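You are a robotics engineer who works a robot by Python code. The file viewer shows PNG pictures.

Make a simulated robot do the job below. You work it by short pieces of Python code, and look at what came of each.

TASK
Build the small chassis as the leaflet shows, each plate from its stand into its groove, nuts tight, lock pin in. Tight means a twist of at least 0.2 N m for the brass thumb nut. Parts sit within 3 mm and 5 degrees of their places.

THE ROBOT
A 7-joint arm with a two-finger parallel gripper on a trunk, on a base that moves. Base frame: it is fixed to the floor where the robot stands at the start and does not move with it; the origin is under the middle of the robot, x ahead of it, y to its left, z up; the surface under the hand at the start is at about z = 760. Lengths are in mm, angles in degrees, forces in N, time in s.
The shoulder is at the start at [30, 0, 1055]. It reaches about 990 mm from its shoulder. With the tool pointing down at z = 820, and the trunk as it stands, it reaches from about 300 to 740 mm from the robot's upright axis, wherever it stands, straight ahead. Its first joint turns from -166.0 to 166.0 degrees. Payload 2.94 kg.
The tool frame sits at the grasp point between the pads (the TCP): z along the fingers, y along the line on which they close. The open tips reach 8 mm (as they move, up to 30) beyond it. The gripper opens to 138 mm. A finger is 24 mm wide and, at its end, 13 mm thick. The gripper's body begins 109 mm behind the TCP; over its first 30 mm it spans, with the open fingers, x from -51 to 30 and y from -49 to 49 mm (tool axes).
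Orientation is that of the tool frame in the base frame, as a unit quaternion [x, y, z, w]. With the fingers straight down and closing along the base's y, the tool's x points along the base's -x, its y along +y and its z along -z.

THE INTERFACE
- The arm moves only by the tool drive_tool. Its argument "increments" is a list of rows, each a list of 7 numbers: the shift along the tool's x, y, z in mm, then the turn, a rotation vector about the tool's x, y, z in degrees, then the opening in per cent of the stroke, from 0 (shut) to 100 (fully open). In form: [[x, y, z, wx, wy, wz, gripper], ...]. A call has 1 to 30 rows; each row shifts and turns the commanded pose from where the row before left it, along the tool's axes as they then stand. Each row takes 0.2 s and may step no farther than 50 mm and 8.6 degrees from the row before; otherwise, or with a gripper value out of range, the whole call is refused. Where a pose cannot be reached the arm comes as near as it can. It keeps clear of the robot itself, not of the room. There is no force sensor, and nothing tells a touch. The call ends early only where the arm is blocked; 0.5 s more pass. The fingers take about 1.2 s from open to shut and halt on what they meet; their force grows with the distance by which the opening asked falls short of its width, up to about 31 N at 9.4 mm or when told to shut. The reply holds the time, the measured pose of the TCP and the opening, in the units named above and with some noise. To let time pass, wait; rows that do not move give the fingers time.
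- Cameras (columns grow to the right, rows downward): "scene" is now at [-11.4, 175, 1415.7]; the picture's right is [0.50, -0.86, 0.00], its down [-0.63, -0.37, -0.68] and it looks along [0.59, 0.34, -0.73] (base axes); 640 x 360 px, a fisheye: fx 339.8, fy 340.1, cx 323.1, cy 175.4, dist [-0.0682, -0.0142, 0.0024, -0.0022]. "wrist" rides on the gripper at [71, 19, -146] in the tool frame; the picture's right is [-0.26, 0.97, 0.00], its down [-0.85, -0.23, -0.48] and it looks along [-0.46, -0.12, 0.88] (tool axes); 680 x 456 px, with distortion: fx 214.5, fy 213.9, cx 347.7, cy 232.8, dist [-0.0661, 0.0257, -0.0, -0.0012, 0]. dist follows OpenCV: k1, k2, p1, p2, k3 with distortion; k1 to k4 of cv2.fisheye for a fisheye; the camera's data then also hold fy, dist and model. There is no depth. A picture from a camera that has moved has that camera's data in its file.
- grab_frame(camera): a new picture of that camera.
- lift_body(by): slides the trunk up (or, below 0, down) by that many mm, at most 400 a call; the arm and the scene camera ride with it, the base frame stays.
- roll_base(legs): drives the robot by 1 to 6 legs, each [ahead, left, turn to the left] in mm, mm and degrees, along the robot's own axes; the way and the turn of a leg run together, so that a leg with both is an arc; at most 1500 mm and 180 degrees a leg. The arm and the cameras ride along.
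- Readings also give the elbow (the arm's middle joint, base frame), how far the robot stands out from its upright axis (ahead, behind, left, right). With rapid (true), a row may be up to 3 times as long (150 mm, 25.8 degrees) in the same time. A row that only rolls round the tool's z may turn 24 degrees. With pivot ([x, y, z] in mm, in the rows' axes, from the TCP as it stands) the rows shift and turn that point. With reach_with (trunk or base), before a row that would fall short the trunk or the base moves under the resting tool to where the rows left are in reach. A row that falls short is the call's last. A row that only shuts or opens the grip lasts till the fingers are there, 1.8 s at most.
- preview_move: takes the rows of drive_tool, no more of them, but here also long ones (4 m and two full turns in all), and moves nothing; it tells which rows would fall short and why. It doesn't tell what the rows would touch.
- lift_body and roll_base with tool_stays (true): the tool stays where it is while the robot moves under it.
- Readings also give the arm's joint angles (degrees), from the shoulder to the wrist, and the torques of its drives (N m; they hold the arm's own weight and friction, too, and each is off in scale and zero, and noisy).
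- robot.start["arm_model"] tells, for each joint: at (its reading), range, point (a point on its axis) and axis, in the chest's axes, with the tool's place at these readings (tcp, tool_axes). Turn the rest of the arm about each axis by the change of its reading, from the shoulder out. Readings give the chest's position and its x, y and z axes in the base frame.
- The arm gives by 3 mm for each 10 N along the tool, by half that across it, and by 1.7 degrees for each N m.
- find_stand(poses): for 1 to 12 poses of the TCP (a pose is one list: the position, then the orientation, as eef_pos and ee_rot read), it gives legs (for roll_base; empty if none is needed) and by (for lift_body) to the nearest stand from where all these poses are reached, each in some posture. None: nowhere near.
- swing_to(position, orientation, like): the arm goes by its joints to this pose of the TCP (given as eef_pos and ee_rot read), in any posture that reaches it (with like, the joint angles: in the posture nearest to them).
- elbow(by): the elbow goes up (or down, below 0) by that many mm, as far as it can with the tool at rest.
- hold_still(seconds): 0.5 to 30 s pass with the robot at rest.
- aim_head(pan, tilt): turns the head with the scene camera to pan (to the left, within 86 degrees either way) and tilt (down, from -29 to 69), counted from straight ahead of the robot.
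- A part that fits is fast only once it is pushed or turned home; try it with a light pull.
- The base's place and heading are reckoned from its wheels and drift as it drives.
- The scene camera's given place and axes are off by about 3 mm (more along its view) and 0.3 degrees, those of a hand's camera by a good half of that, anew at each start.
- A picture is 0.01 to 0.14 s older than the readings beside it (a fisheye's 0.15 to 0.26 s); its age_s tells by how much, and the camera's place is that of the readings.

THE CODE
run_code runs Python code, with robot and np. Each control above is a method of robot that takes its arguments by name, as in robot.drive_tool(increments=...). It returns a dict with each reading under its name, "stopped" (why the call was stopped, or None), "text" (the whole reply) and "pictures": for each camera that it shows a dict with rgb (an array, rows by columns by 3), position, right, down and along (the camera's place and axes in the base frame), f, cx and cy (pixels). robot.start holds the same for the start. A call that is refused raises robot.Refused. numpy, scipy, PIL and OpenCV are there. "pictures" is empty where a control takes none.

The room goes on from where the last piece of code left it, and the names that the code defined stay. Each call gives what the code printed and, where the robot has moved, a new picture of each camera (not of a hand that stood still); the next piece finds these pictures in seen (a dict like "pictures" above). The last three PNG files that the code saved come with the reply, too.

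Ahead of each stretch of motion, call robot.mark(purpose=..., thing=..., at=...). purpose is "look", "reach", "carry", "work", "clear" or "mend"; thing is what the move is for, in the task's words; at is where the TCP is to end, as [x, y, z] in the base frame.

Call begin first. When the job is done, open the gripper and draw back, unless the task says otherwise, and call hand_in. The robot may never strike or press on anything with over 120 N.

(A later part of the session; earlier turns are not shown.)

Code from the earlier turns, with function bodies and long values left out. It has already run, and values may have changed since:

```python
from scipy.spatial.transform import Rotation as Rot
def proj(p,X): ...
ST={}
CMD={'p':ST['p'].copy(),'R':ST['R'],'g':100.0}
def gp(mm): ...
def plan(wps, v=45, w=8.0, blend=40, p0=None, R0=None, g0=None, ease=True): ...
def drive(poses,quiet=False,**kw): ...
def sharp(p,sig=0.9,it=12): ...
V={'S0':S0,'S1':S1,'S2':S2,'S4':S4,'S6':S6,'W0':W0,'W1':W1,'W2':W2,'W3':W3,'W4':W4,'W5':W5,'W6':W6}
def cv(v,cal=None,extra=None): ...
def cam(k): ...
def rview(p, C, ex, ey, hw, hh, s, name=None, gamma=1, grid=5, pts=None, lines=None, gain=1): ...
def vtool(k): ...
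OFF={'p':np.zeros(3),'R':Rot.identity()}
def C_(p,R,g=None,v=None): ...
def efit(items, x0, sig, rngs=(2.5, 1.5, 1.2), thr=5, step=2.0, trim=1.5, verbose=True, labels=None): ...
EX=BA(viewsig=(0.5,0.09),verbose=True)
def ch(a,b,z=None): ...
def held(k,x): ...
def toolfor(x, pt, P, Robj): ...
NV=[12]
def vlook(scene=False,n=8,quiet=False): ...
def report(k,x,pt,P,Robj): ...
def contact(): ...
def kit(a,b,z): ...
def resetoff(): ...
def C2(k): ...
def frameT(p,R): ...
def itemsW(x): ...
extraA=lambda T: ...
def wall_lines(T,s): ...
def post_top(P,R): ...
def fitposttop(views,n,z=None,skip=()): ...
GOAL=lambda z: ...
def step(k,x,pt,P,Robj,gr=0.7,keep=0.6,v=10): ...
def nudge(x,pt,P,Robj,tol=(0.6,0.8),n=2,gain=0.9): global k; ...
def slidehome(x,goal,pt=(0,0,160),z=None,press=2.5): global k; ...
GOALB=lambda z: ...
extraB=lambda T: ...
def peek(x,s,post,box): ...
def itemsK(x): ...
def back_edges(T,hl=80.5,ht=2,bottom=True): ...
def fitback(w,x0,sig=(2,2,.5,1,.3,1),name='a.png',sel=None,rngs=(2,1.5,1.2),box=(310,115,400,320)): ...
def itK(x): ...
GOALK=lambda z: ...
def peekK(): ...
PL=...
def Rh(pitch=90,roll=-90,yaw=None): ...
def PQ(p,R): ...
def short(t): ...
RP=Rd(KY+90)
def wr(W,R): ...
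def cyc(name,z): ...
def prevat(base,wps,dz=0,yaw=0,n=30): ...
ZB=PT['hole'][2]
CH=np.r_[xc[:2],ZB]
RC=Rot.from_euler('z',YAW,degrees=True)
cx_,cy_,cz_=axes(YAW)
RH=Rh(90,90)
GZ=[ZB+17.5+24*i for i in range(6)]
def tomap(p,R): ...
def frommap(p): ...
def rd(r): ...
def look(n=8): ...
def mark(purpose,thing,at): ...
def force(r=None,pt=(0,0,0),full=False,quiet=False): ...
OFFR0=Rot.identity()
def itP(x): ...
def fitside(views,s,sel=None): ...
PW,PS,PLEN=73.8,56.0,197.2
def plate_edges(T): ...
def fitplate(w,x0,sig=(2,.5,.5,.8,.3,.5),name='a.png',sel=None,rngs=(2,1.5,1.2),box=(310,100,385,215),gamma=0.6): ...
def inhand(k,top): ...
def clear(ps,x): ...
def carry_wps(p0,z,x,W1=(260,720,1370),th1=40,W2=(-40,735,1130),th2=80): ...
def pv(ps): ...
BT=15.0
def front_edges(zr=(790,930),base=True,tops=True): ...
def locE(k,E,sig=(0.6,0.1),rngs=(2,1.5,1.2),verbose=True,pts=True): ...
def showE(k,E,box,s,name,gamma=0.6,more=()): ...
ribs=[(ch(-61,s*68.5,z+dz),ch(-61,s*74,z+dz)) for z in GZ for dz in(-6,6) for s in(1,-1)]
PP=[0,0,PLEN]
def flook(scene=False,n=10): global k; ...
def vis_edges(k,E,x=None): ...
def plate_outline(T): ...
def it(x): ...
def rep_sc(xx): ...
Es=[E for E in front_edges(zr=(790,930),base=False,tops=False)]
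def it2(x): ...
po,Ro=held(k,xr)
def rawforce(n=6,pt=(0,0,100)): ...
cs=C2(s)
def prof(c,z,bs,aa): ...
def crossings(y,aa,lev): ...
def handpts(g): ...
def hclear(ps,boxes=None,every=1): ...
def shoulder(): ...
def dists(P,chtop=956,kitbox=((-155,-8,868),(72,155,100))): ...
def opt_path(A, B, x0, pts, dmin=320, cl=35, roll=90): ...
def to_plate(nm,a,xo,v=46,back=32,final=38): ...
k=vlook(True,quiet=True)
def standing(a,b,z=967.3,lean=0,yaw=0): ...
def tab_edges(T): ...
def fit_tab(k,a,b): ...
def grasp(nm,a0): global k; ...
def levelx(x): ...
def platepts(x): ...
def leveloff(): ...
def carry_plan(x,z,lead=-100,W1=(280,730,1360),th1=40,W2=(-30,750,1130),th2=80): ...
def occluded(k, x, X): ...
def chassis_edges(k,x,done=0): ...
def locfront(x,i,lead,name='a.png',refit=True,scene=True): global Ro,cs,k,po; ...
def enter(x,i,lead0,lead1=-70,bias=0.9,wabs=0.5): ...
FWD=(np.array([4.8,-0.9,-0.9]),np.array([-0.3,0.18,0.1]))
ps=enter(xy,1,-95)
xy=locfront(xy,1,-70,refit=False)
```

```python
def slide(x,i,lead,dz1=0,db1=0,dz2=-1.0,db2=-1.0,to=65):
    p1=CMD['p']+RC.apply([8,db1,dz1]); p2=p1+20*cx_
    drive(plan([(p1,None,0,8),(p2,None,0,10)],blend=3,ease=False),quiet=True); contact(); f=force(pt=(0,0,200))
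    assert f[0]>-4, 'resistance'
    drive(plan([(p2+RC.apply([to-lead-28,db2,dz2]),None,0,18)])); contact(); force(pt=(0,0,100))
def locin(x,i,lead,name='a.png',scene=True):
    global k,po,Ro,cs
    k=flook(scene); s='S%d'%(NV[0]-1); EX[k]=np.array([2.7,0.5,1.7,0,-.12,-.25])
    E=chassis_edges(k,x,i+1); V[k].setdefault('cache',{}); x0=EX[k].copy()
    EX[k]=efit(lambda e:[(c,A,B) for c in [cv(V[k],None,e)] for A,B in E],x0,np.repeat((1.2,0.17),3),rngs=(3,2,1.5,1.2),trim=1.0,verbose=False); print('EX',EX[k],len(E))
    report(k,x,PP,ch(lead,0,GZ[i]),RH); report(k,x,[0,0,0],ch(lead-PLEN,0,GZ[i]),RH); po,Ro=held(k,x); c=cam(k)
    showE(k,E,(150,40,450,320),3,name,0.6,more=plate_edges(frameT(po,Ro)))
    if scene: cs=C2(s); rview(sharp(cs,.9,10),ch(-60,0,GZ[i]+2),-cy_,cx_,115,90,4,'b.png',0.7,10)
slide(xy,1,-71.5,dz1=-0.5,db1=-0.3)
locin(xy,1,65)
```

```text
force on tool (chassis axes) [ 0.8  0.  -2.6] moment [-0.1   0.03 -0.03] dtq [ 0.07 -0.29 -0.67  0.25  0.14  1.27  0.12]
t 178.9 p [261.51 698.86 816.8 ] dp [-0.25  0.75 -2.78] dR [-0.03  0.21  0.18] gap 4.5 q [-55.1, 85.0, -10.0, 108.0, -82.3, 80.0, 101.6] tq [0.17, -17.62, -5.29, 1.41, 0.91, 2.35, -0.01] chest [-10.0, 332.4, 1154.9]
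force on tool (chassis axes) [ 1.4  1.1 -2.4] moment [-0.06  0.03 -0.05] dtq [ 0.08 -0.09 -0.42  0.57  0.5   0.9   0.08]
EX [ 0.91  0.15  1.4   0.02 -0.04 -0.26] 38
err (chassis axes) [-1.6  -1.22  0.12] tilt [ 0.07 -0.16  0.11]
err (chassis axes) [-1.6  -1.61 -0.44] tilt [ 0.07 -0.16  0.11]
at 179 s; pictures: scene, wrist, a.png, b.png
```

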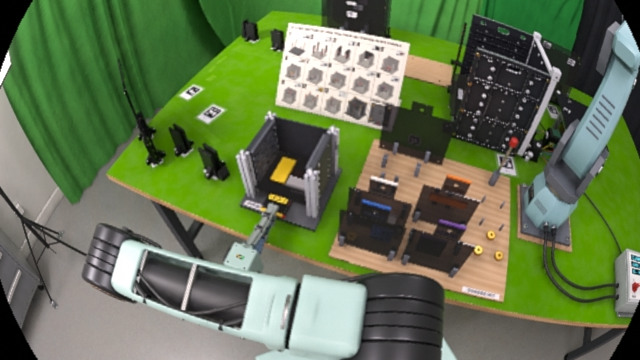

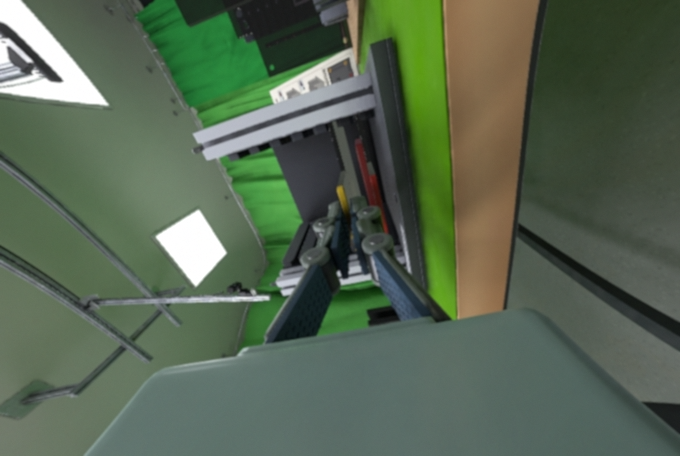

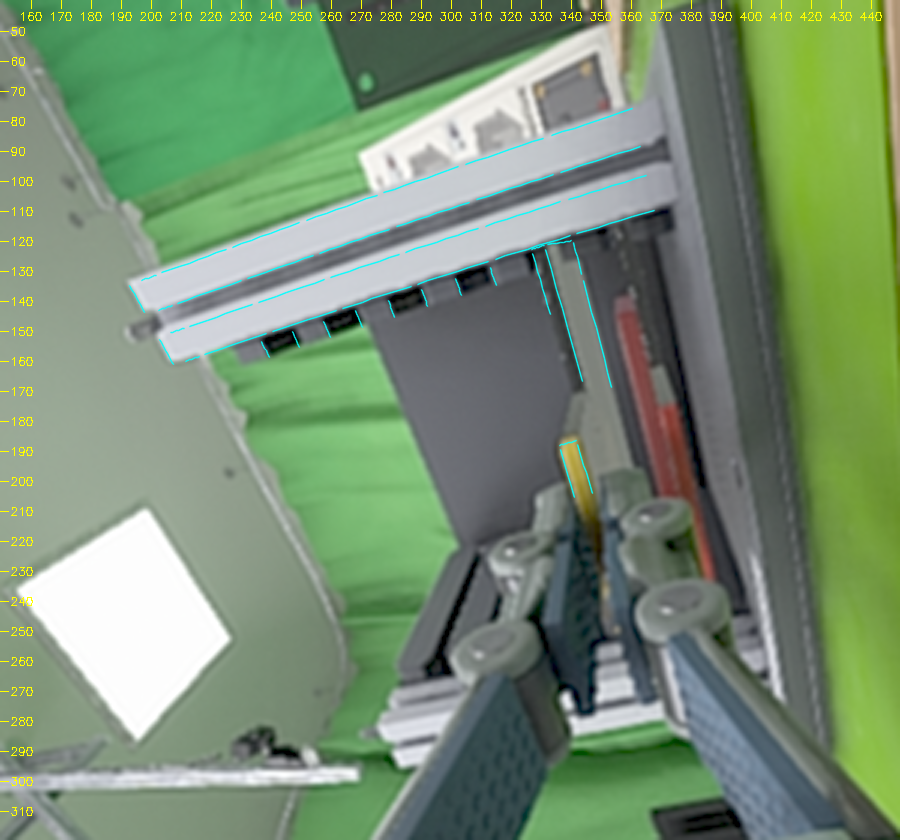

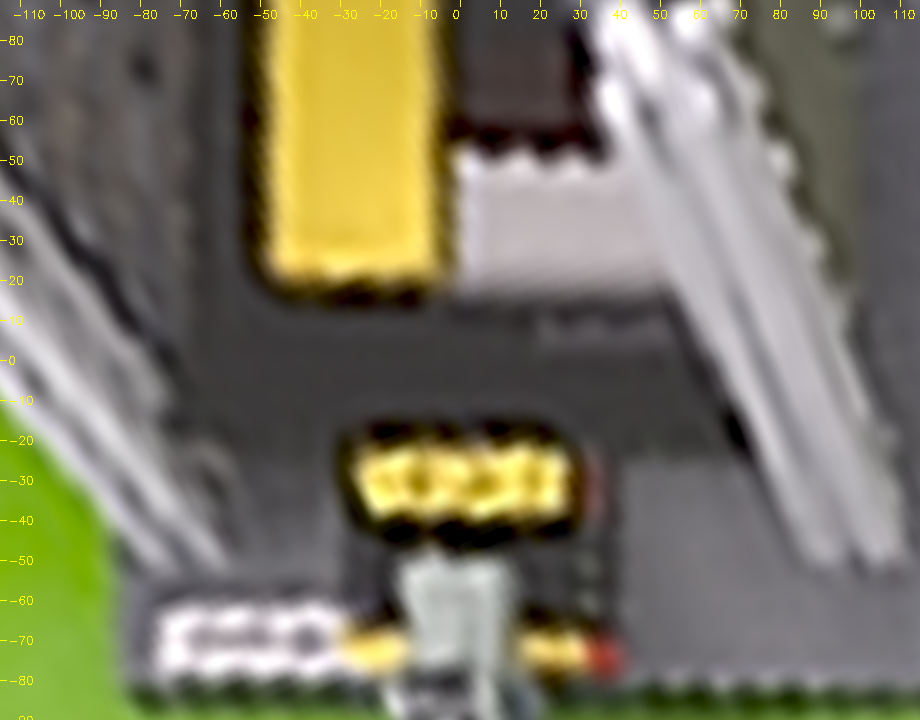

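```python
def press(nm,i,x,d,db=0,dz=0):
    mark('work',nm+' plate',ch(-127,0,GZ[i]))
    drive(plan([(CMD['p']+RC.apply([d,db,dz]),None,0,6)])); contact(); force(pt=(0,0,100)); locin(x,i,75)
press('yellow',1,xy,12.6,db=0.4,dz=-0.2)
```

```text
t 179.9 p [273.31 698.85 816.1 ] dp [-0.98 -0.61 -3.28] dR [-0.08  0.16  0.12] gap 4.5 q [-54.3, 85.2, -11.0, 107.8, -83.3, 79.1, 101.6] tq [3.11, -16.34, -7.79, 0.78, 0.67, 2.27, -0.03] chest [-10.5, 333.0, 1154.4]
force on tool (chassis axes) [-6.3 -0.  -1.7] moment [-0.06  0.17  0.06] dtq [ 3.02  1.22 -2.73 -0.02  0.26  0.82  0.06]
EX [ 1.64  0.43  2.46  0.01 -0.02 -0.23] 38
err (chassis axes) [-0.42 -1.55  0.16] tilt [ 0.06 -0.16 -0.07]
err (chassis axes) [-0.42 -1.31 -0.4 ] tilt [ 0.06 -0.16 -0.07]
at 180 s; pictures: scene, wrist, a.png, b.png
```

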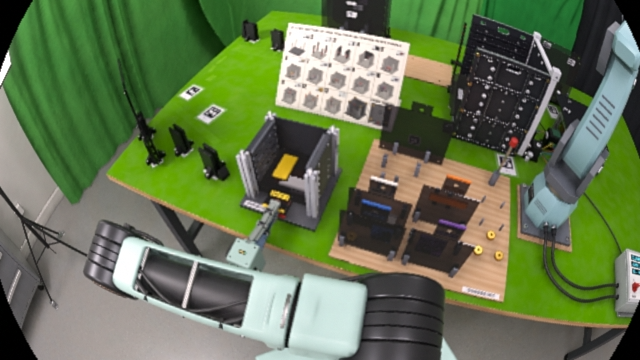

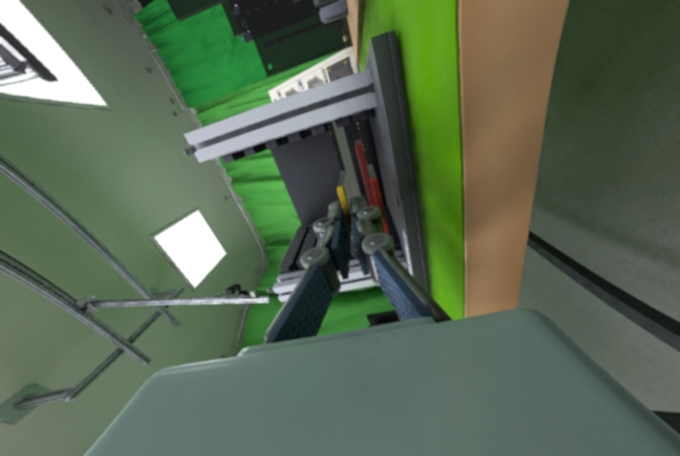

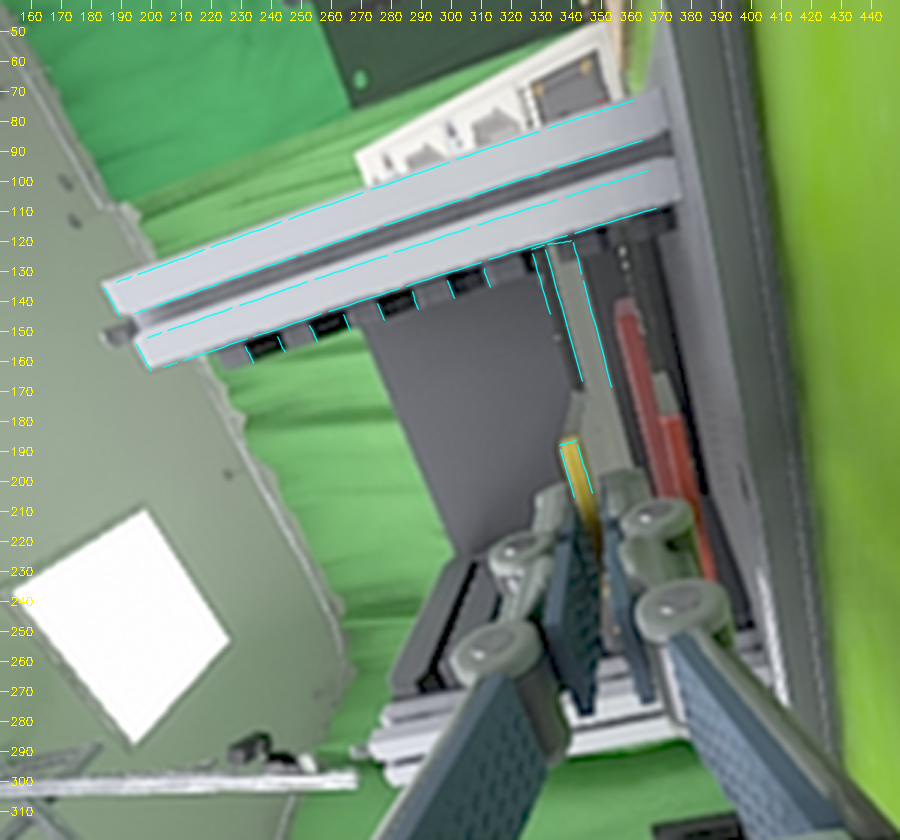

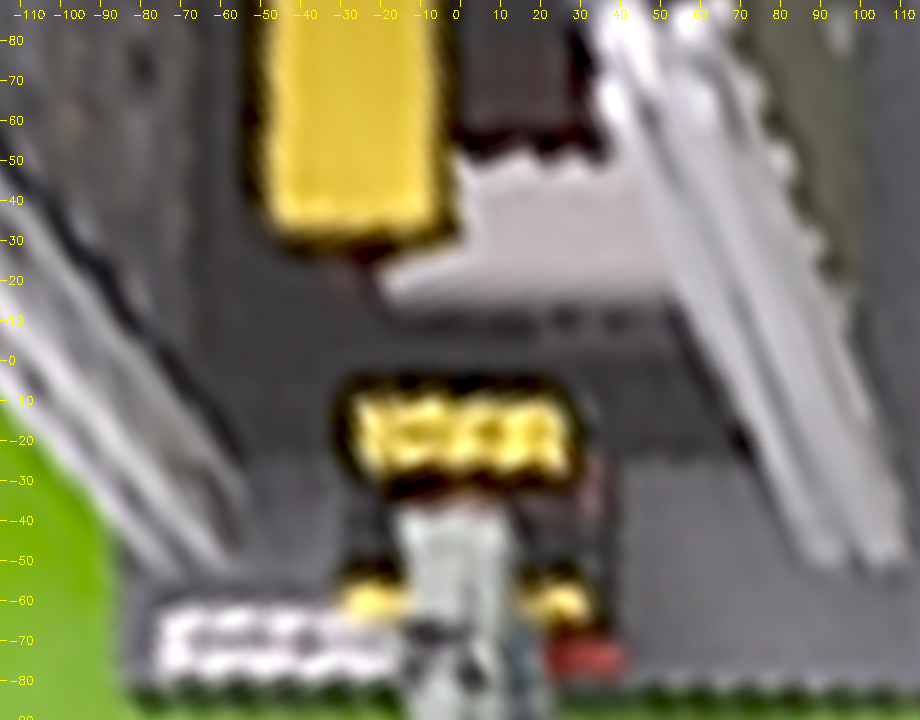

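```python
COL={'red':lambda P:P[:,0]-P[:,1],'yellow':lambda P:P[:,0]-P[:,2],'blue':lambda P:P[:,2]-P[:,0],'orange':lambda P:P[:,0]-P[:,2],'white':lambda P:P[:,1],'purple':lambda P:P[:,2]-P[:,1]}
ORDER=['red','yellow','blue','orange','white','purple']
def tabs(s,n,name='a.png'):
    c=C2(s); out=[]
    for i in range(n):
        a_=np.arange(-134,-112,0.1); y=COL[ORDER[i]](prof(c,GZ[i]-1.1,np.arange(-22,22,1.) if i==n-1 else np.arange(-15,25,1.),a_)); y=y-np.linspace(y[0],y[-1],len(y))*0; j=y.argmax(); h=(y[j]+max(y.min(),0))/2
        lo=j; hi=j
        while lo>0 and y[lo]>h: lo-=1
        while hi<len(y)-1 and y[hi]>h: hi+=1
        out.append((ORDER[i],round((a_[lo]+a_[hi])/2,1),round(a_[hi]-a_[lo],1)))
    print(out)
    rview(sharp(c,.9,12),ch(-123,0,(GZ[0]+GZ[n-1])/2),-cy_,cz_,60,20+12*n,6,name,0.7,10,lines=[[ch(-123,-30,GZ[i]+1),ch(-123,30,GZ[i]+1)] for i in range(n)])
def release(nm,i,back=45,dz=-0.3,g=13):
    mark('clear',nm+' plate',ch(-127-back,0,GZ[i]))
    p0=CMD['p']+RC.apply([-1.5,0,dz]); R=CMD['R']
    return [(p0,R,gp(g)),(p0,R,gp(g))]+plan([(p0-back*cx_,None,gp(g),18)],p0=p0,g0=gp(g))
drive(release('yellow',1))
k=flook(True); s='S%d'%(NV[0]-1); tabs(s,2); tabs('S69',1,'c.png')
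```

```text
t 181.5 p [230.35 696.22 818.3 ] dp [ 2.43  0.26 -0.78] dR [-0.08  0.16  0.12] gap 12.8 q [-57.6, 84.3, -7.4, 107.8, -78.9, 82.0, 100.6] tq [-0.2, -16.09, -3.19, 0.43, 0.41, 1.75, -0.1] chest [-11.5, 332.3, 1153.9]
[('red', np.float64(-118.5), np.float64(8.9)), ('yellow', np.float64(-118.8), np.float64(7.4))]
[('red', np.float64(-123.4), np.float64(8.1))]
at 182 s; pictures: scene, wrist, a.png, c.png
```

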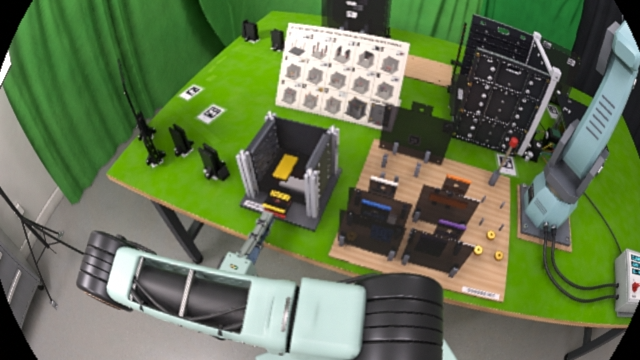

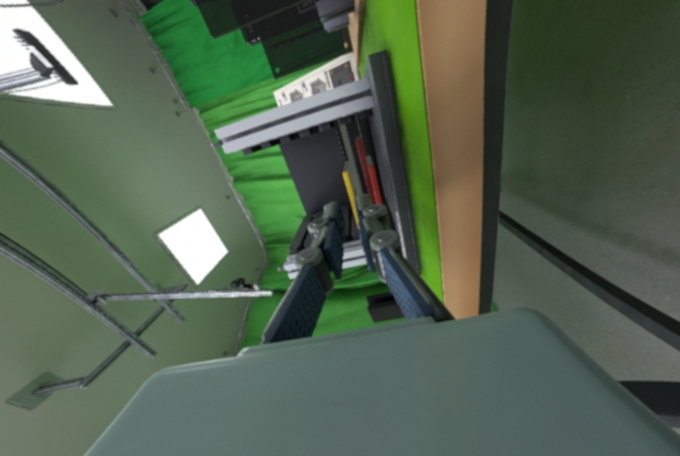

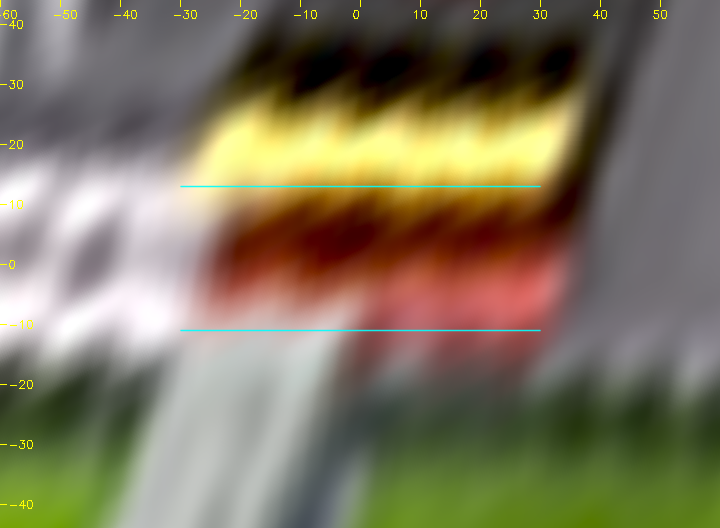

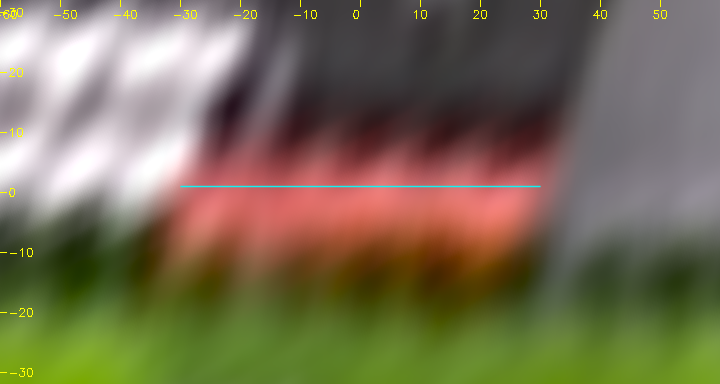

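```python
for n in ['S61',s]:
    cs=C2(n); Eb2=[(ch(-60,-110.2,ZB),ch(90,-110.2,ZB)),(ch(-116,110.2,ZB),ch(-95,110.2,ZB)),(ch(-118,-108,ZB-BT),ch(-118,-85,ZB-BT)),(ch(-118,-108,ZB),ch(-118,-85,ZB))]
    efit(lambda x:[(cs,A+RC.apply([x[0],x[1],0]),B+RC.apply([x[0],x[1],0])) for A,B in Es+Eb2+[e for e in front_edges(base=False) if abs(e[0][2]-e[1][2])<1]],np.zeros(2),(2,2),rngs=(1.2,1.0))
def plan_to(nm,a,back=0):
    resetoff(); OFF['p']=np.array([-1.0,0.8,0]); 
    top=kit(a,PL[nm][1],972); p0=CMD['p']; A=(p0-back*cx_,90); B=(top+[0,0,75],0)
    xo,f=opt_path(A,B,np.r_[192,717,950,53,254,652,1029,28],handpts(gp(18))); print(xo,f)
    wps=([(A[0],None,None,22)] if back else [])+[(xo[:3],Rh(xo[3],90),gp(18)),(xo[4:7],Rh(xo[7],90),gp(18)),C_(top+[0,0,75],RP,gp(18)),C_(top+[0,0,38],RP,gp(18),25)]
    ps=plan(wps,v=46,w=7.5,blend=([12] if back else [])+[50,50,25]); return ps,top
ps,top=plan_to('blue',-219.5); print(len(ps),pv(ps)); hclear(ps)
def check_next(ps,top,i,**kw):
    sv=dict(CMD); so=dict(OFF); CMD.update(p=top,R=ps[-1][1],g=0); ps2=carry_plan(xy,GZ[i],**kw); CMD.update(sv); OFF.update(so); print(len(ps2),pv(ps+ps2))
check_next(ps,top,2)
```

```text
fit [-0.63 -0.16] +- [0.32 0.24]
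  edge res [-0.2, 0.2, -0.0, -0.1, 0.1, -0.0, 0.0, -0.5, -0.0, -0.6, -0.1, -0.3, 0.3, 0.4, None]
fit [-1.55 -0.91] +- [0.32 0.24]
  edge res [-0.1, 0.2, -0.1, -0.0, 0.1, -0.0, -0.0, -0.6, 0.3, -0.8, -0.4, 0.1, -0.1, -0.2, 0.4]
[ 180.    709.5   942.43   54.07  249.8   658.88 1019.72   25.59] 15.98207817426483
16 OK
[223. 697. 831.] chassis 26 kit 163 | [214. 700. 856.] chassis 34 kit 168 | [204. 703. 880.] chassis 41 kit 173 | [195. 705. 904.] chassis 49 kit 178 | [190. 705. 928.] chassis 52 kit 179 | [194. 700. 951.] chassis 48 kit 172 | [207. 690. 972.] chassis 39 kit 159 | [225. 677. 992.] chassis 35 kit 143 | [ 242.  660. 1011.] chassis 38 kit 126 | [ 256.  629. 1023.] chassis 44 kit 97 | [ 267.  586. 1029.] chassis 48 kit 59 | [ 277.  542. 1035.] chassis 70 kit 39 | [ 288.  498. 1041.] chassis 108 kit 45 | [ 297.  459. 1043.] chassis 143 kit 47 | [ 299.  453. 1022.] chassis 142 kit 26 | [ 299.  453. 1010.] chassis 139 kit 14 | 
29 OK
at 182 s; pictures: scene, wrist
```

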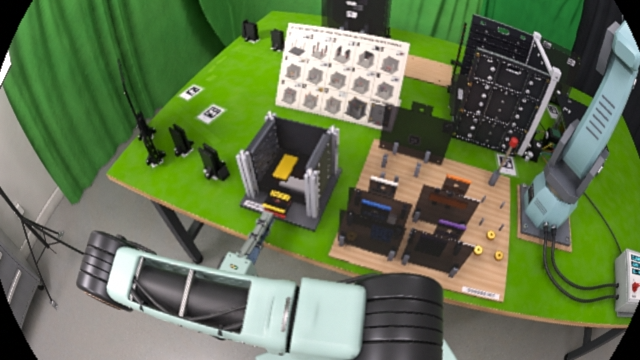

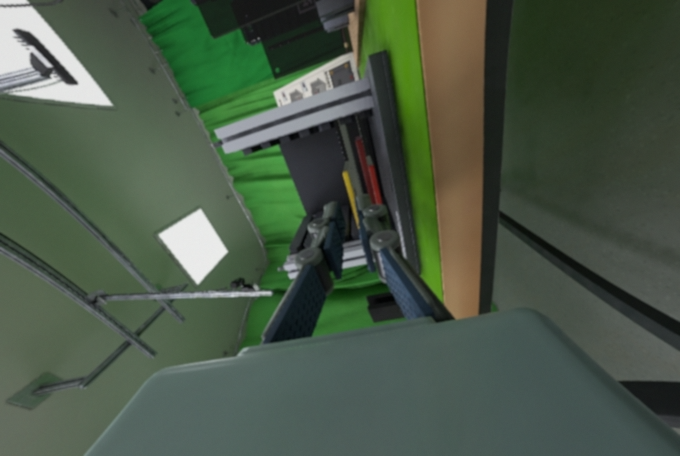

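```python
mark('reach','blue plate',top)
drive(ps)
k=vlook(True,quiet=True); s='S%d'%(NV[0]-1)
showE(k,tab_edges(standing(-219.5,72.5)),(280,90,420,300),5,'a.png',more=[(ch(-118,-110,ZB),ch(-118,110,ZB))]+[(ch(-123,-30,GZ[i]+1),ch(-123,30,GZ[i]+1)) for i in range(2)])
tabs(s,2,'b.png')
```

```text
t 185.3 p [ 298.64  455.25 1010.1 ] dp [0.05 2.4  0.1 ] dR [-0.4  -0.09 -0.26] gap 17.1 q [4.9, 1.3, -25.6, 135.6, 0.2, 43.2, -75.0] tq [-0.44, -7.02, -0.2, -5.96, -0.12, -0.01, -0.02] chest [-11.6, 332.3, 1153.9]
vis tool [ 297.56  453.66 1010.07] off [-1.03  0.81  0.07] [-0.16 -0.07 -0.21]
[('red', np.float64(-119.0), np.float64(9.2)), ('yellow', np.float64(-119.2), np.float64(7.8))]
at 185 s; pictures: scene, wrist, a.png, b.png
```

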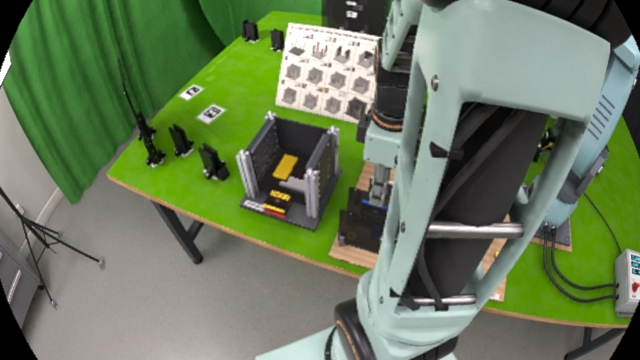

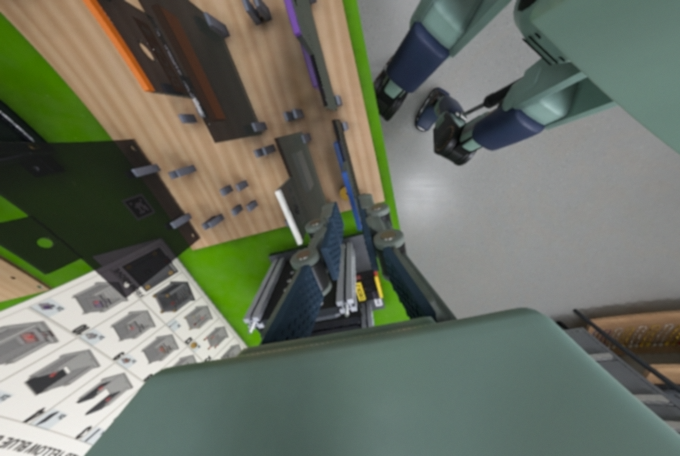

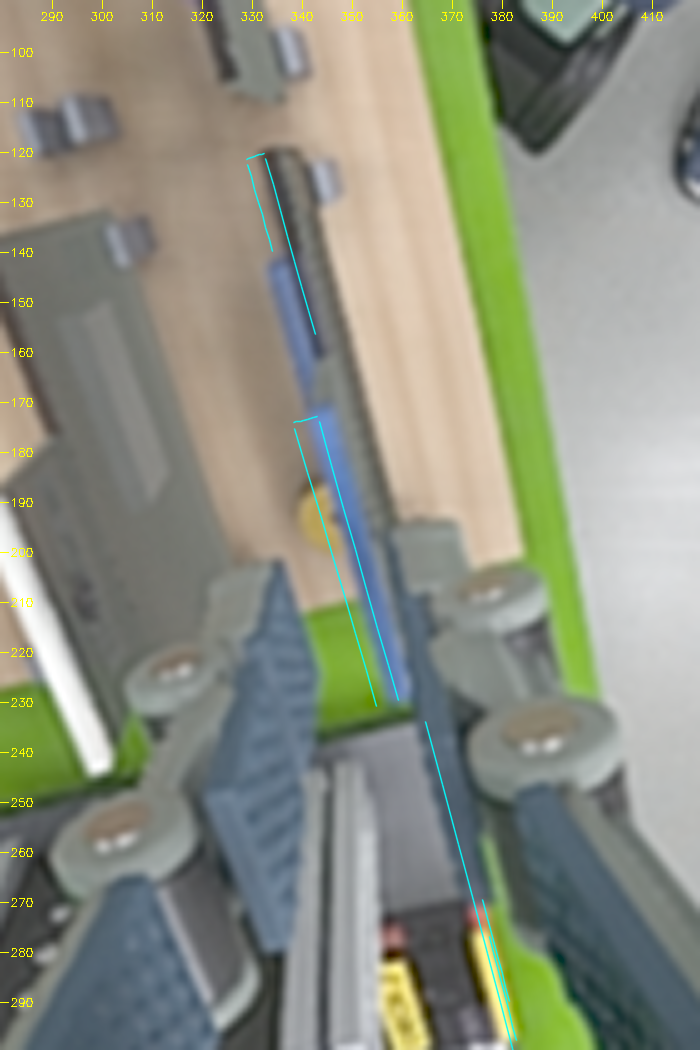

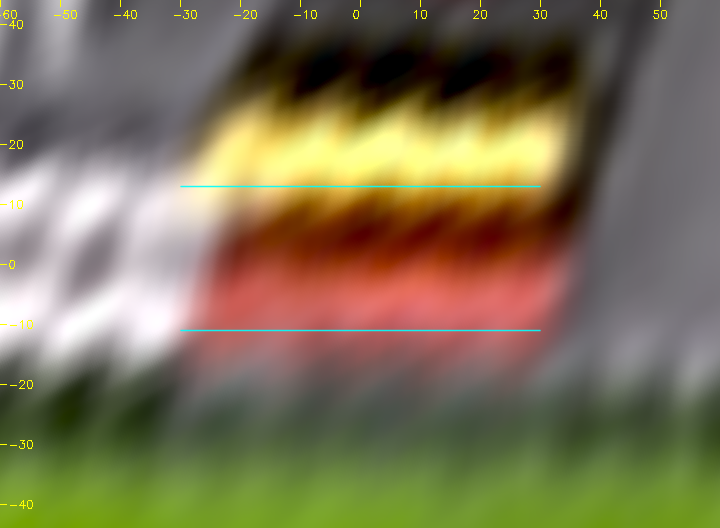

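```python
c=C2(k); print(RC.inv().apply(c['position']-CH))
rview(sharp(c,.9,12),ch(-100,0,GZ[1]+1),-cy_,cx_,120,45,6,'a.png',0.7,10,lines=[[ch(-118,-110,ZB),ch(-118,110,ZB)],[ch(-87,-76,ZB),ch(-87,-76,ZB+160)],[ch(-87,76,ZB),ch(-87,76,ZB+160)]],pts=[ch(-98,0,GZ[1]+1)])
a_=np.arange(-135,-60,0.1)
P=prof(c,GZ[1]+1,np.arange(-22,22,1.),a_); y=P[:,0]-P[:,2]; print('yellow',crossings(y,a_,y[:250].max()/2))
P=prof(c,ZB,np.arange(60,100,1.),a_); y=P[:,1]-P[:,2]; print('base edge',crossings(y,a_,(y[:100].mean()+y[250:300].mean())/2))
```

```text
[-141.1  -317.44  380.46]
yellow [-123.8 -116.6  -85.7  -73.4]
base edge [-114.5]
at 185 s; pictures: a.png
```

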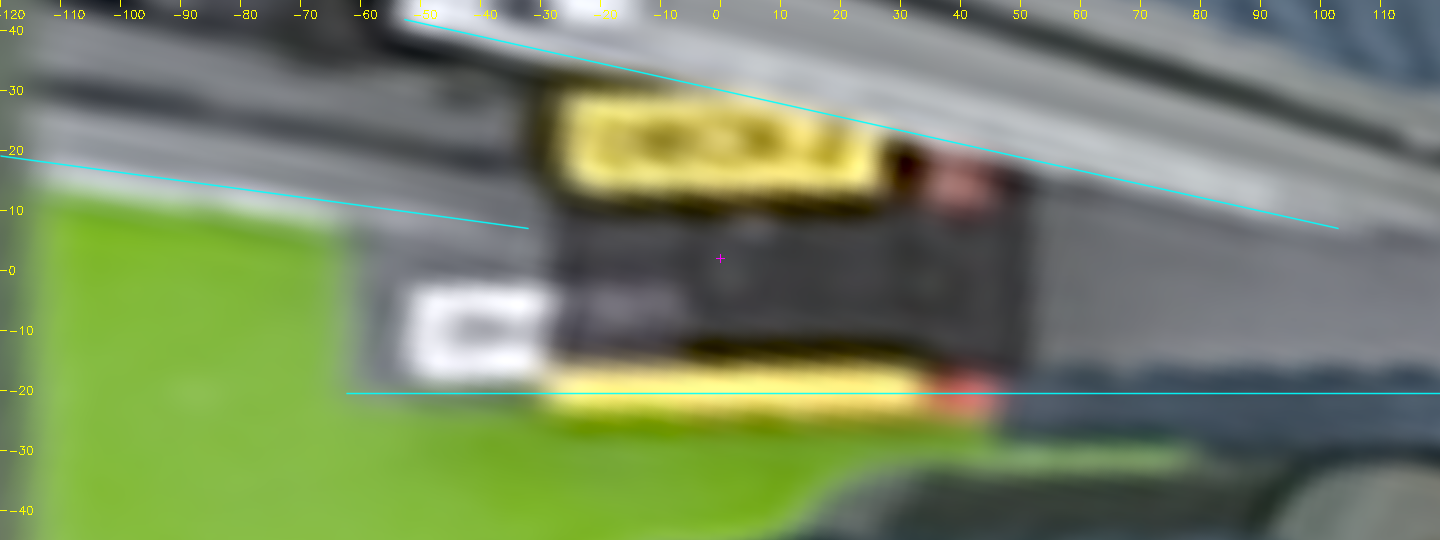

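```python
xb=grasp('blue',-221.8)
xb=levelx(xb); xb[3]=-1.35; ps=carry_plan(xb,GZ[2],lead=-96,W1=(280,730,1368)); print(len(ps),pv(ps)); clear(ps,xb)
```

```text
fit [-222.35   71.96  967.37   -0.19] +- [0.09 0.17 0.28 0.12]
  edge res [0.2, -0.3, 0.2, -0.1, 0.2, -0.0, -0.3]
t 187.5 p [296.89 452.28 971.  ] dp [ 0.85  0.18 -0.93] dR [-0.17  0.09  0.1 ] gap 4.5 q [6.5, 6.9, -25.6, 138.4, 4.9, 35.7, -80.7] tq [0.11, -7.95, -0.95, -5.4, -0.06, 0.07, -0.09] chest [-11.6, 332.3, 1153.9]
force on tool (chassis axes) [-0.2  0.1 -1.1] moment [-0.02 -0.08 -0.03] dtq [ 0.02  0.2  -0.17 -0.36 -0.    0.07 -0.05]
vis tool [294.93 451.07 971.63] off [-1.11 -1.03 -0.31] [-0.11  0.08 -0.02]
x0 [-1.82  0.3   4.33  0.15  0.06  0.33]
fit [-2.24  0.28  4.46  0.06  0.01  0.08] +- [0.21 0.11 0.47 0.05 0.12 0.12]
  edge res [-0.0, -0.3, 0.1, 0.0, 0.3, -0.3, 0.1, 0.0, 0.7]
29 OK
[296. 452. 984.] far [296. 453. 784.] chassis 82 kit 0
[ 296.  452. 1007.] far [296. 453. 807.] chassis 82 kit 0
[ 296.  452. 1040.] far [296. 453. 840.] chassis 82 kit 0
[ 296.  452. 1080.] far [296. 453. 880.] chassis 82 kit 0
[ 296.  452. 1121.] far [296. 453. 921.] chassis 82 kit 0
[ 296.  452. 1161.] far [296. 453. 961.] chassis 82 kit 0
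[ 299.  459. 1194.] far [301. 459. 994.] chassis 83 kit 25
[ 319.  495. 1193.] far [339. 497. 994.] chassis 48 kit 24
[ 339.  534. 1188.] far [378. 538. 991.] chassis 34 kit 22
[ 360.  573. 1183.] far [417. 578. 991.] chassis 34 kit 21
[ 381.  612. 1178.] far [455. 618. 992.] chassis 35 kit 41
[ 401.  651. 1173.] far [493. 658. 995.] chassis 38 kit 90
[ 422.  690. 1168.] far [ 530.  699. 1000.] chassis 59 kit 138
[ 432.  723. 1161.] far [ 555.  733. 1004.] chassis 83 kit 175
[ 420.  743. 1151.] far [ 560.  754. 1009.] chassis 91 kit 188
[ 386.  751. 1138.] far [ 543.  763. 1015.] chassis 82 kit 186
[ 346.  756. 1124.] far [ 518.  769. 1022.] chassis 73 kit 182
[ 307.  761. 1110.] far [ 490.  775. 1030.] chassis 74 kit 182
[ 268.  766. 1096.] far [ 459.  780. 1040.] chassis 83 kit 186
[ 231.  763. 1079.] far [ 428.  778. 1045.] chassis 88 kit 184
[ 198.  750. 1056.] far [ 395.  765. 1031.] chassis 74 kit 168
[ 166.  731. 1031.] far [ 365.  746. 1014.] chassis 58 kit 147
[ 134.  713. 1006.] far [333. 728. 997.] chassis 41 kit 128
[103. 695. 980.] far [302. 710. 981.] chassis 27 kit 109
[ 87. 685. 953.] far [286. 700. 958.] chassis 27 kit 100
[ 91. 685. 922.] far [290. 700. 927.] chassis 23 kit 100
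[ 95. 685. 891.] far [294. 700. 897.] chassis 19 kit 100
[ 99. 685. 861.] far [298. 700. 866.] chassis 15 kit 100
[101. 685. 845.] far [300. 701. 851.] chassis 13 kit 100
at 188 s; pictures: scene, wrist, a.png
```

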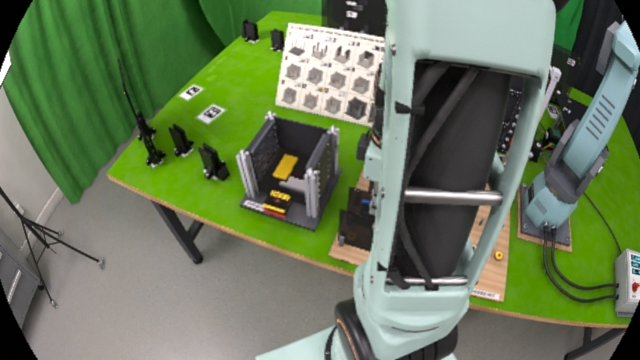

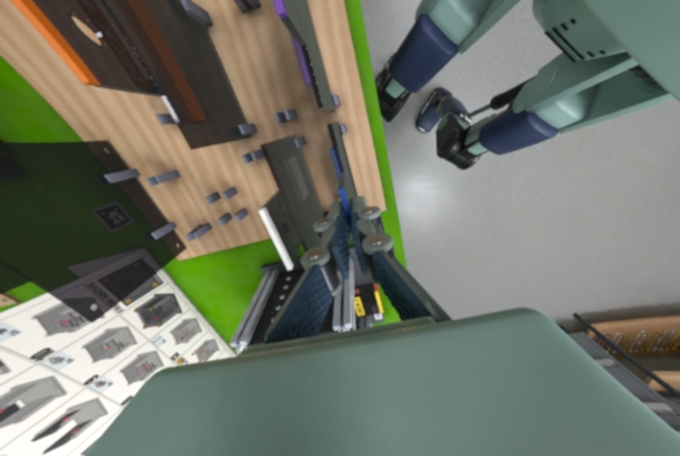

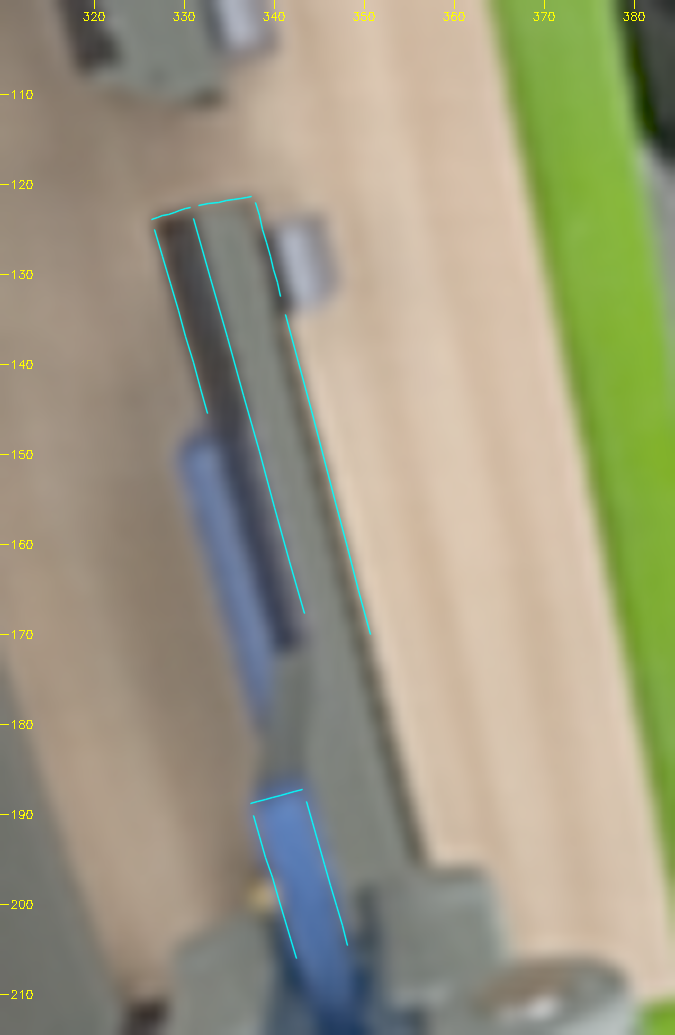

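```python
def leveloff(): OFF['p']=RC.apply([4.5,-0.9,-2.3]); OFF['R']=Rot.from_rotvec(RC.apply([-0.15,0.25,0.05]),degrees=True)
ps=carry_plan(xb,GZ[2],lead=-96,W1=(280,730,1368)); assert pv(ps)=='OK'
mark('carry','blue plate',ch(-128,0,GZ[2]))
drive(ps); contact(); force(pt=(0,0,200))
xb=locfront(xb,2,-96)
```

```text
t 194.7 p [100.47 686.94 846.3 ] dp [ 0.24  0.91 -0.18] dR [-0.33  0.38  0.02] gap 4.5 q [-93.6, 83.4, -22.3, 106.8, -43.8, 69.1, 80.4] tq [-0.09, -15.88, -5.95, 1.52, -0.51, 2.09, -0.07] chest [-10.5, 333.5, 1155.0]
force on tool (chassis axes) [ 1.5  0.2 -1. ] moment [-0.    0.1  -0.05] dtq [-0.18  0.61  0.25 -0.04 -0.08  0.63  0.02]
fit [-1.89  0.19  4.45 -1.27  0.19 -0.2 ] +- [0.19 0.11 0.2  0.05 0.13 0.13]
  edge res [1.0, -0.4, 1.1, -0.3, 0.4, -0.0, 0.9, 0.0, 0.1]
EX [ 2.03  0.62  0.58 -0.04  0.01 -0.01] 33
err (chassis axes) [-0.29 -0.5   4.44] tilt [-0.33 -0.04  0.05]
fit [ 0.21  2.14 -0.07  0.01] +- [0.21 0.41 0.18 0.18]
  edge res [0.0, -0.0, 0.2, -0.1, 0.1]
lead [-96.08   1.41  69.94] tab [-293.28    1.46   69.79]
at 195 s; pictures: scene, wrist, c.png, a.png, b.png
```

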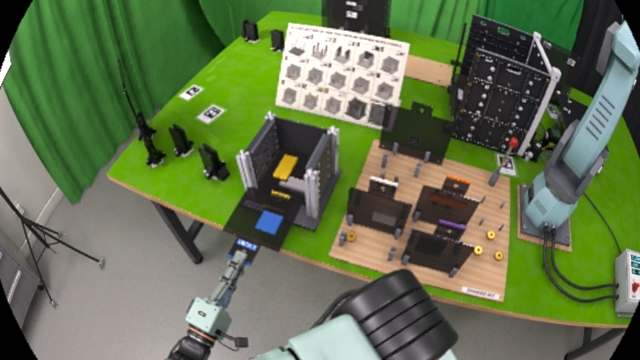

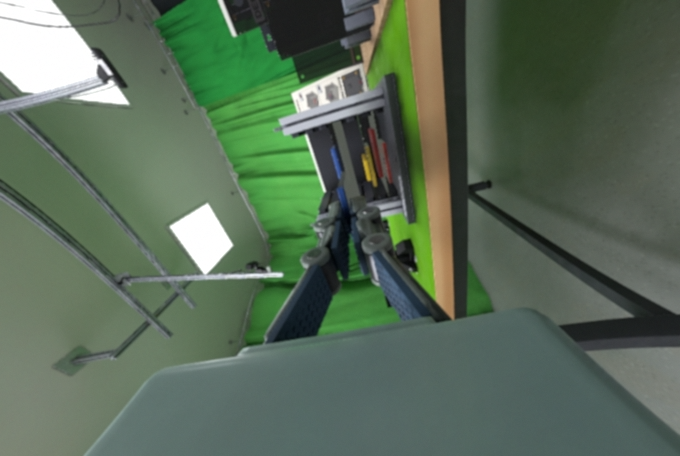

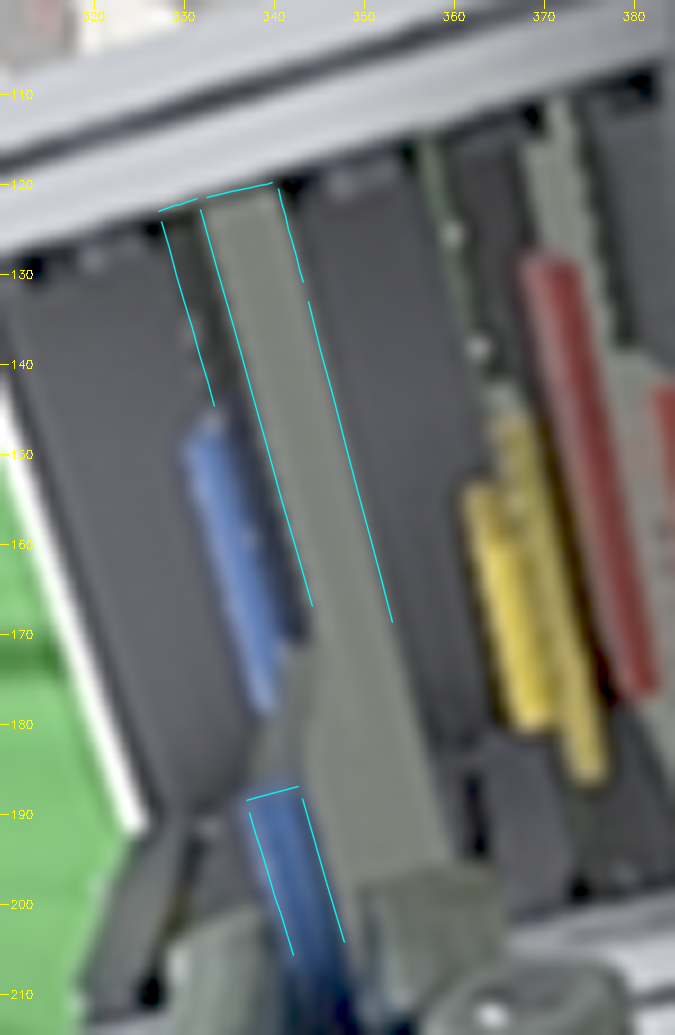

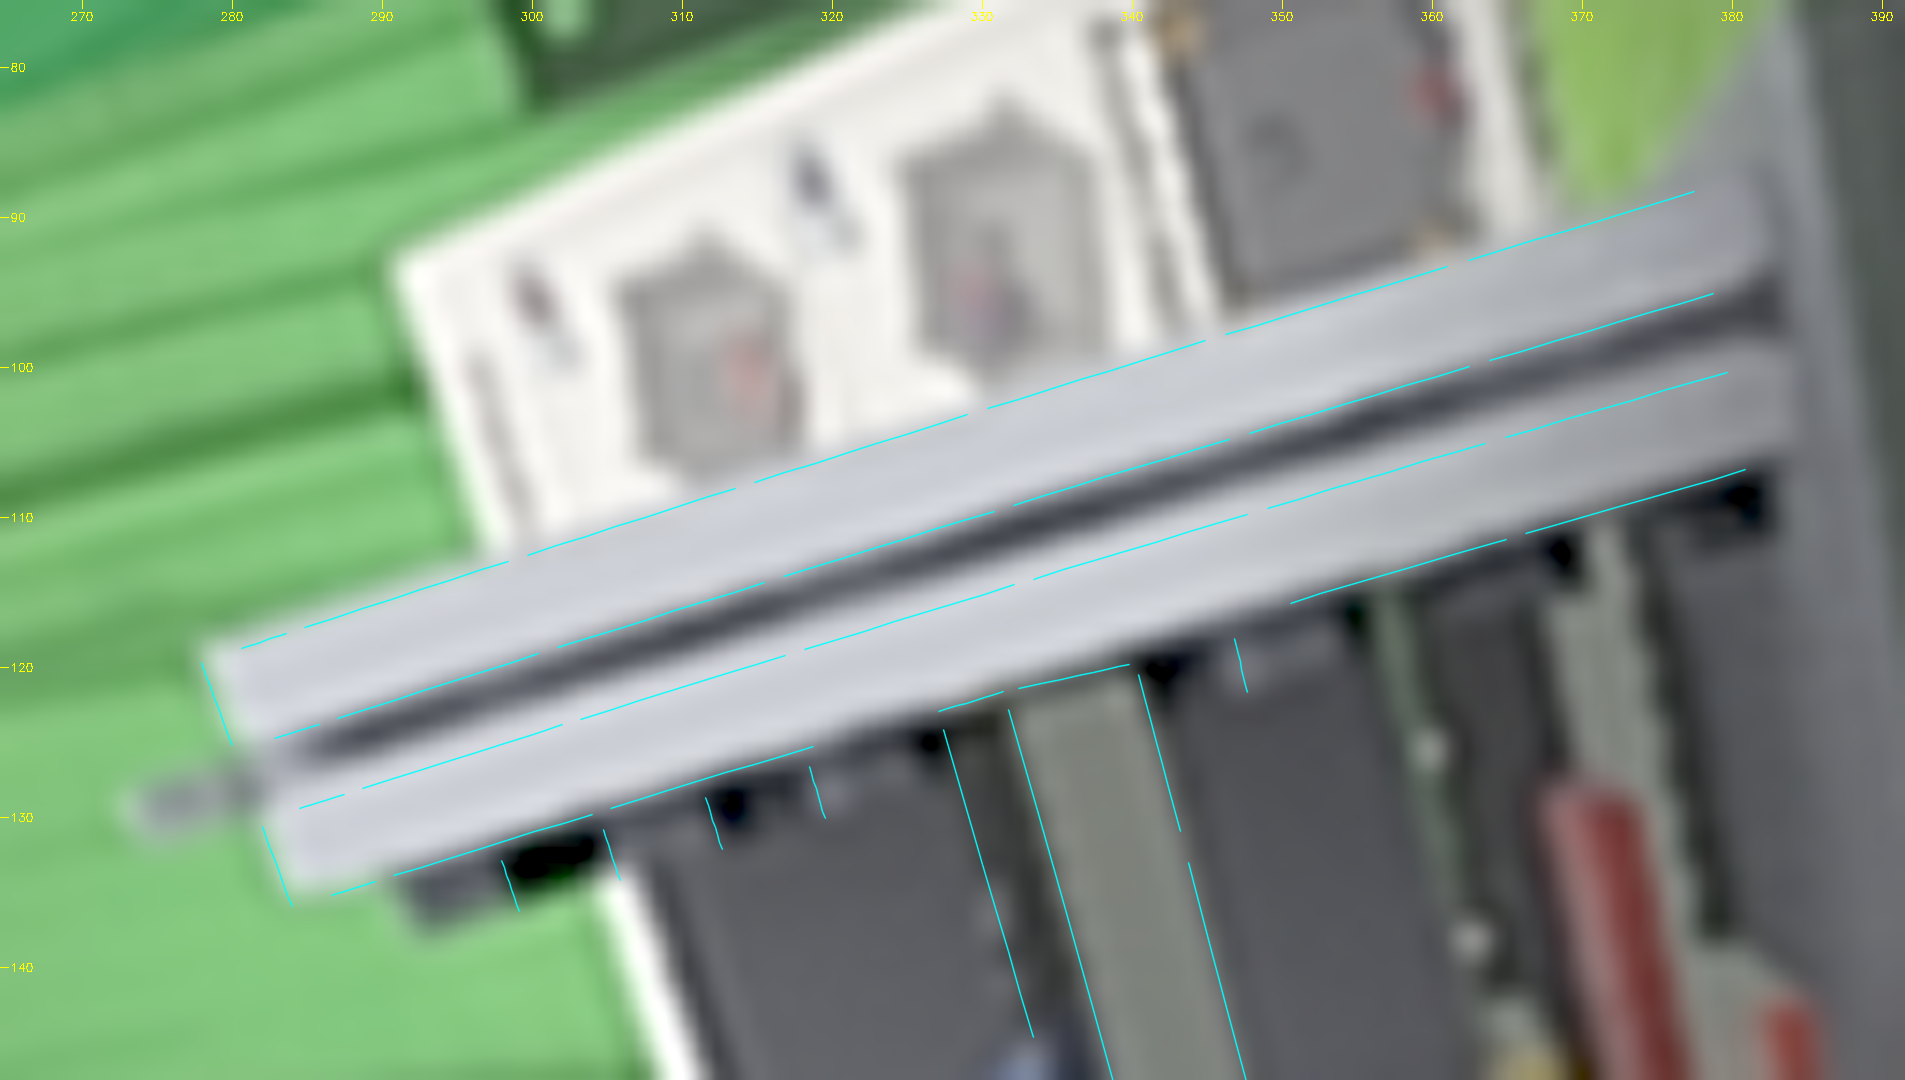

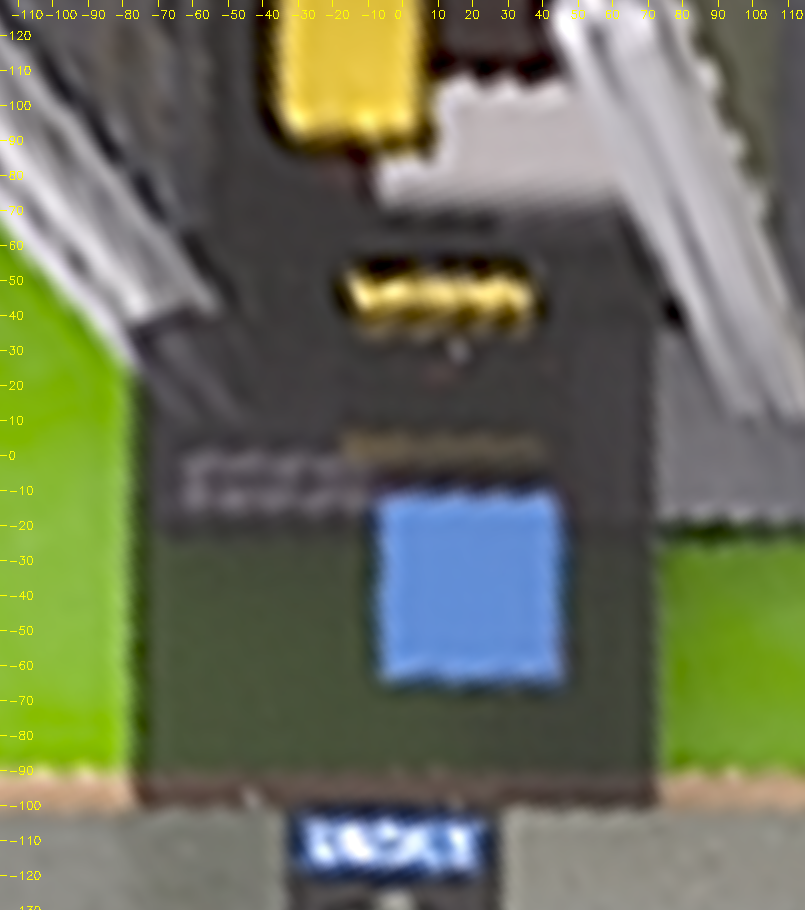

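```python
print(ST['r']['elbow'] if 'elbow' in ST['r'] else [kk for kk in ST['r']])
ps=enter(xb,2,-96,wabs=0.1); print(RC.inv().apply(ps[-1][0]-CMD['p']),RC.inv().apply((ps[-1][1]*CMD['R'].inv()).as_rotvec(degrees=True)))
print(pv(ps+[(ps[-1][0]+d*cx_,ps[-1][1],0) for d in (40,80,120,146)]))
drive(ps); contact(); force(pt=(0,0,200))
xb=locfront(xb,2,-70,refit=False)
```

```text
[-278.0, 575.4, 1165.0]
off now [ 4.23 -0.33  1.82] [-0.2   0.29  0.28]
[26.23 -0.17 -4.23] [ 0.34  0.05 -0.03]
OK
t 196.2 p [127.41 689.16 840.7 ] dp [ 1.02  1.32 -1.55] dR [-0.37  0.14 -0.01] gap 4.5 q [-92.0, 85.4, -23.9, 107.5, -45.4, 66.0, 81.8] tq [-0.09, -14.96, -6.46, 1.58, -0.25, 2.22, -0.01] chest [-10.5, 333.6, 1154.9]
force on tool (chassis axes) [ 2.   0.4 -1.1] moment [-0.07  0.14  0.02] dtq [-0.18  1.22  0.07 -0.29  0.13  0.75  0.08]
EX [ 1.9   0.52  2.42  0.07 -0.21 -0.03] 33
err (chassis axes) [ 0.11  0.51 -0.7 ] tilt [-0.12 -0.35 -0.08]
fit [ 0.7   1.15  0.25 -0.26] +- [0.2  0.4  0.18 0.19]
  edge res [0.0, -0.0, -0.0, 0.0, 0.0]
lead [-69.2    2.52  64.8 ] tab [-266.39    1.92   63.61]
at 196 s; pictures: scene, wrist, a.png, b.png
```

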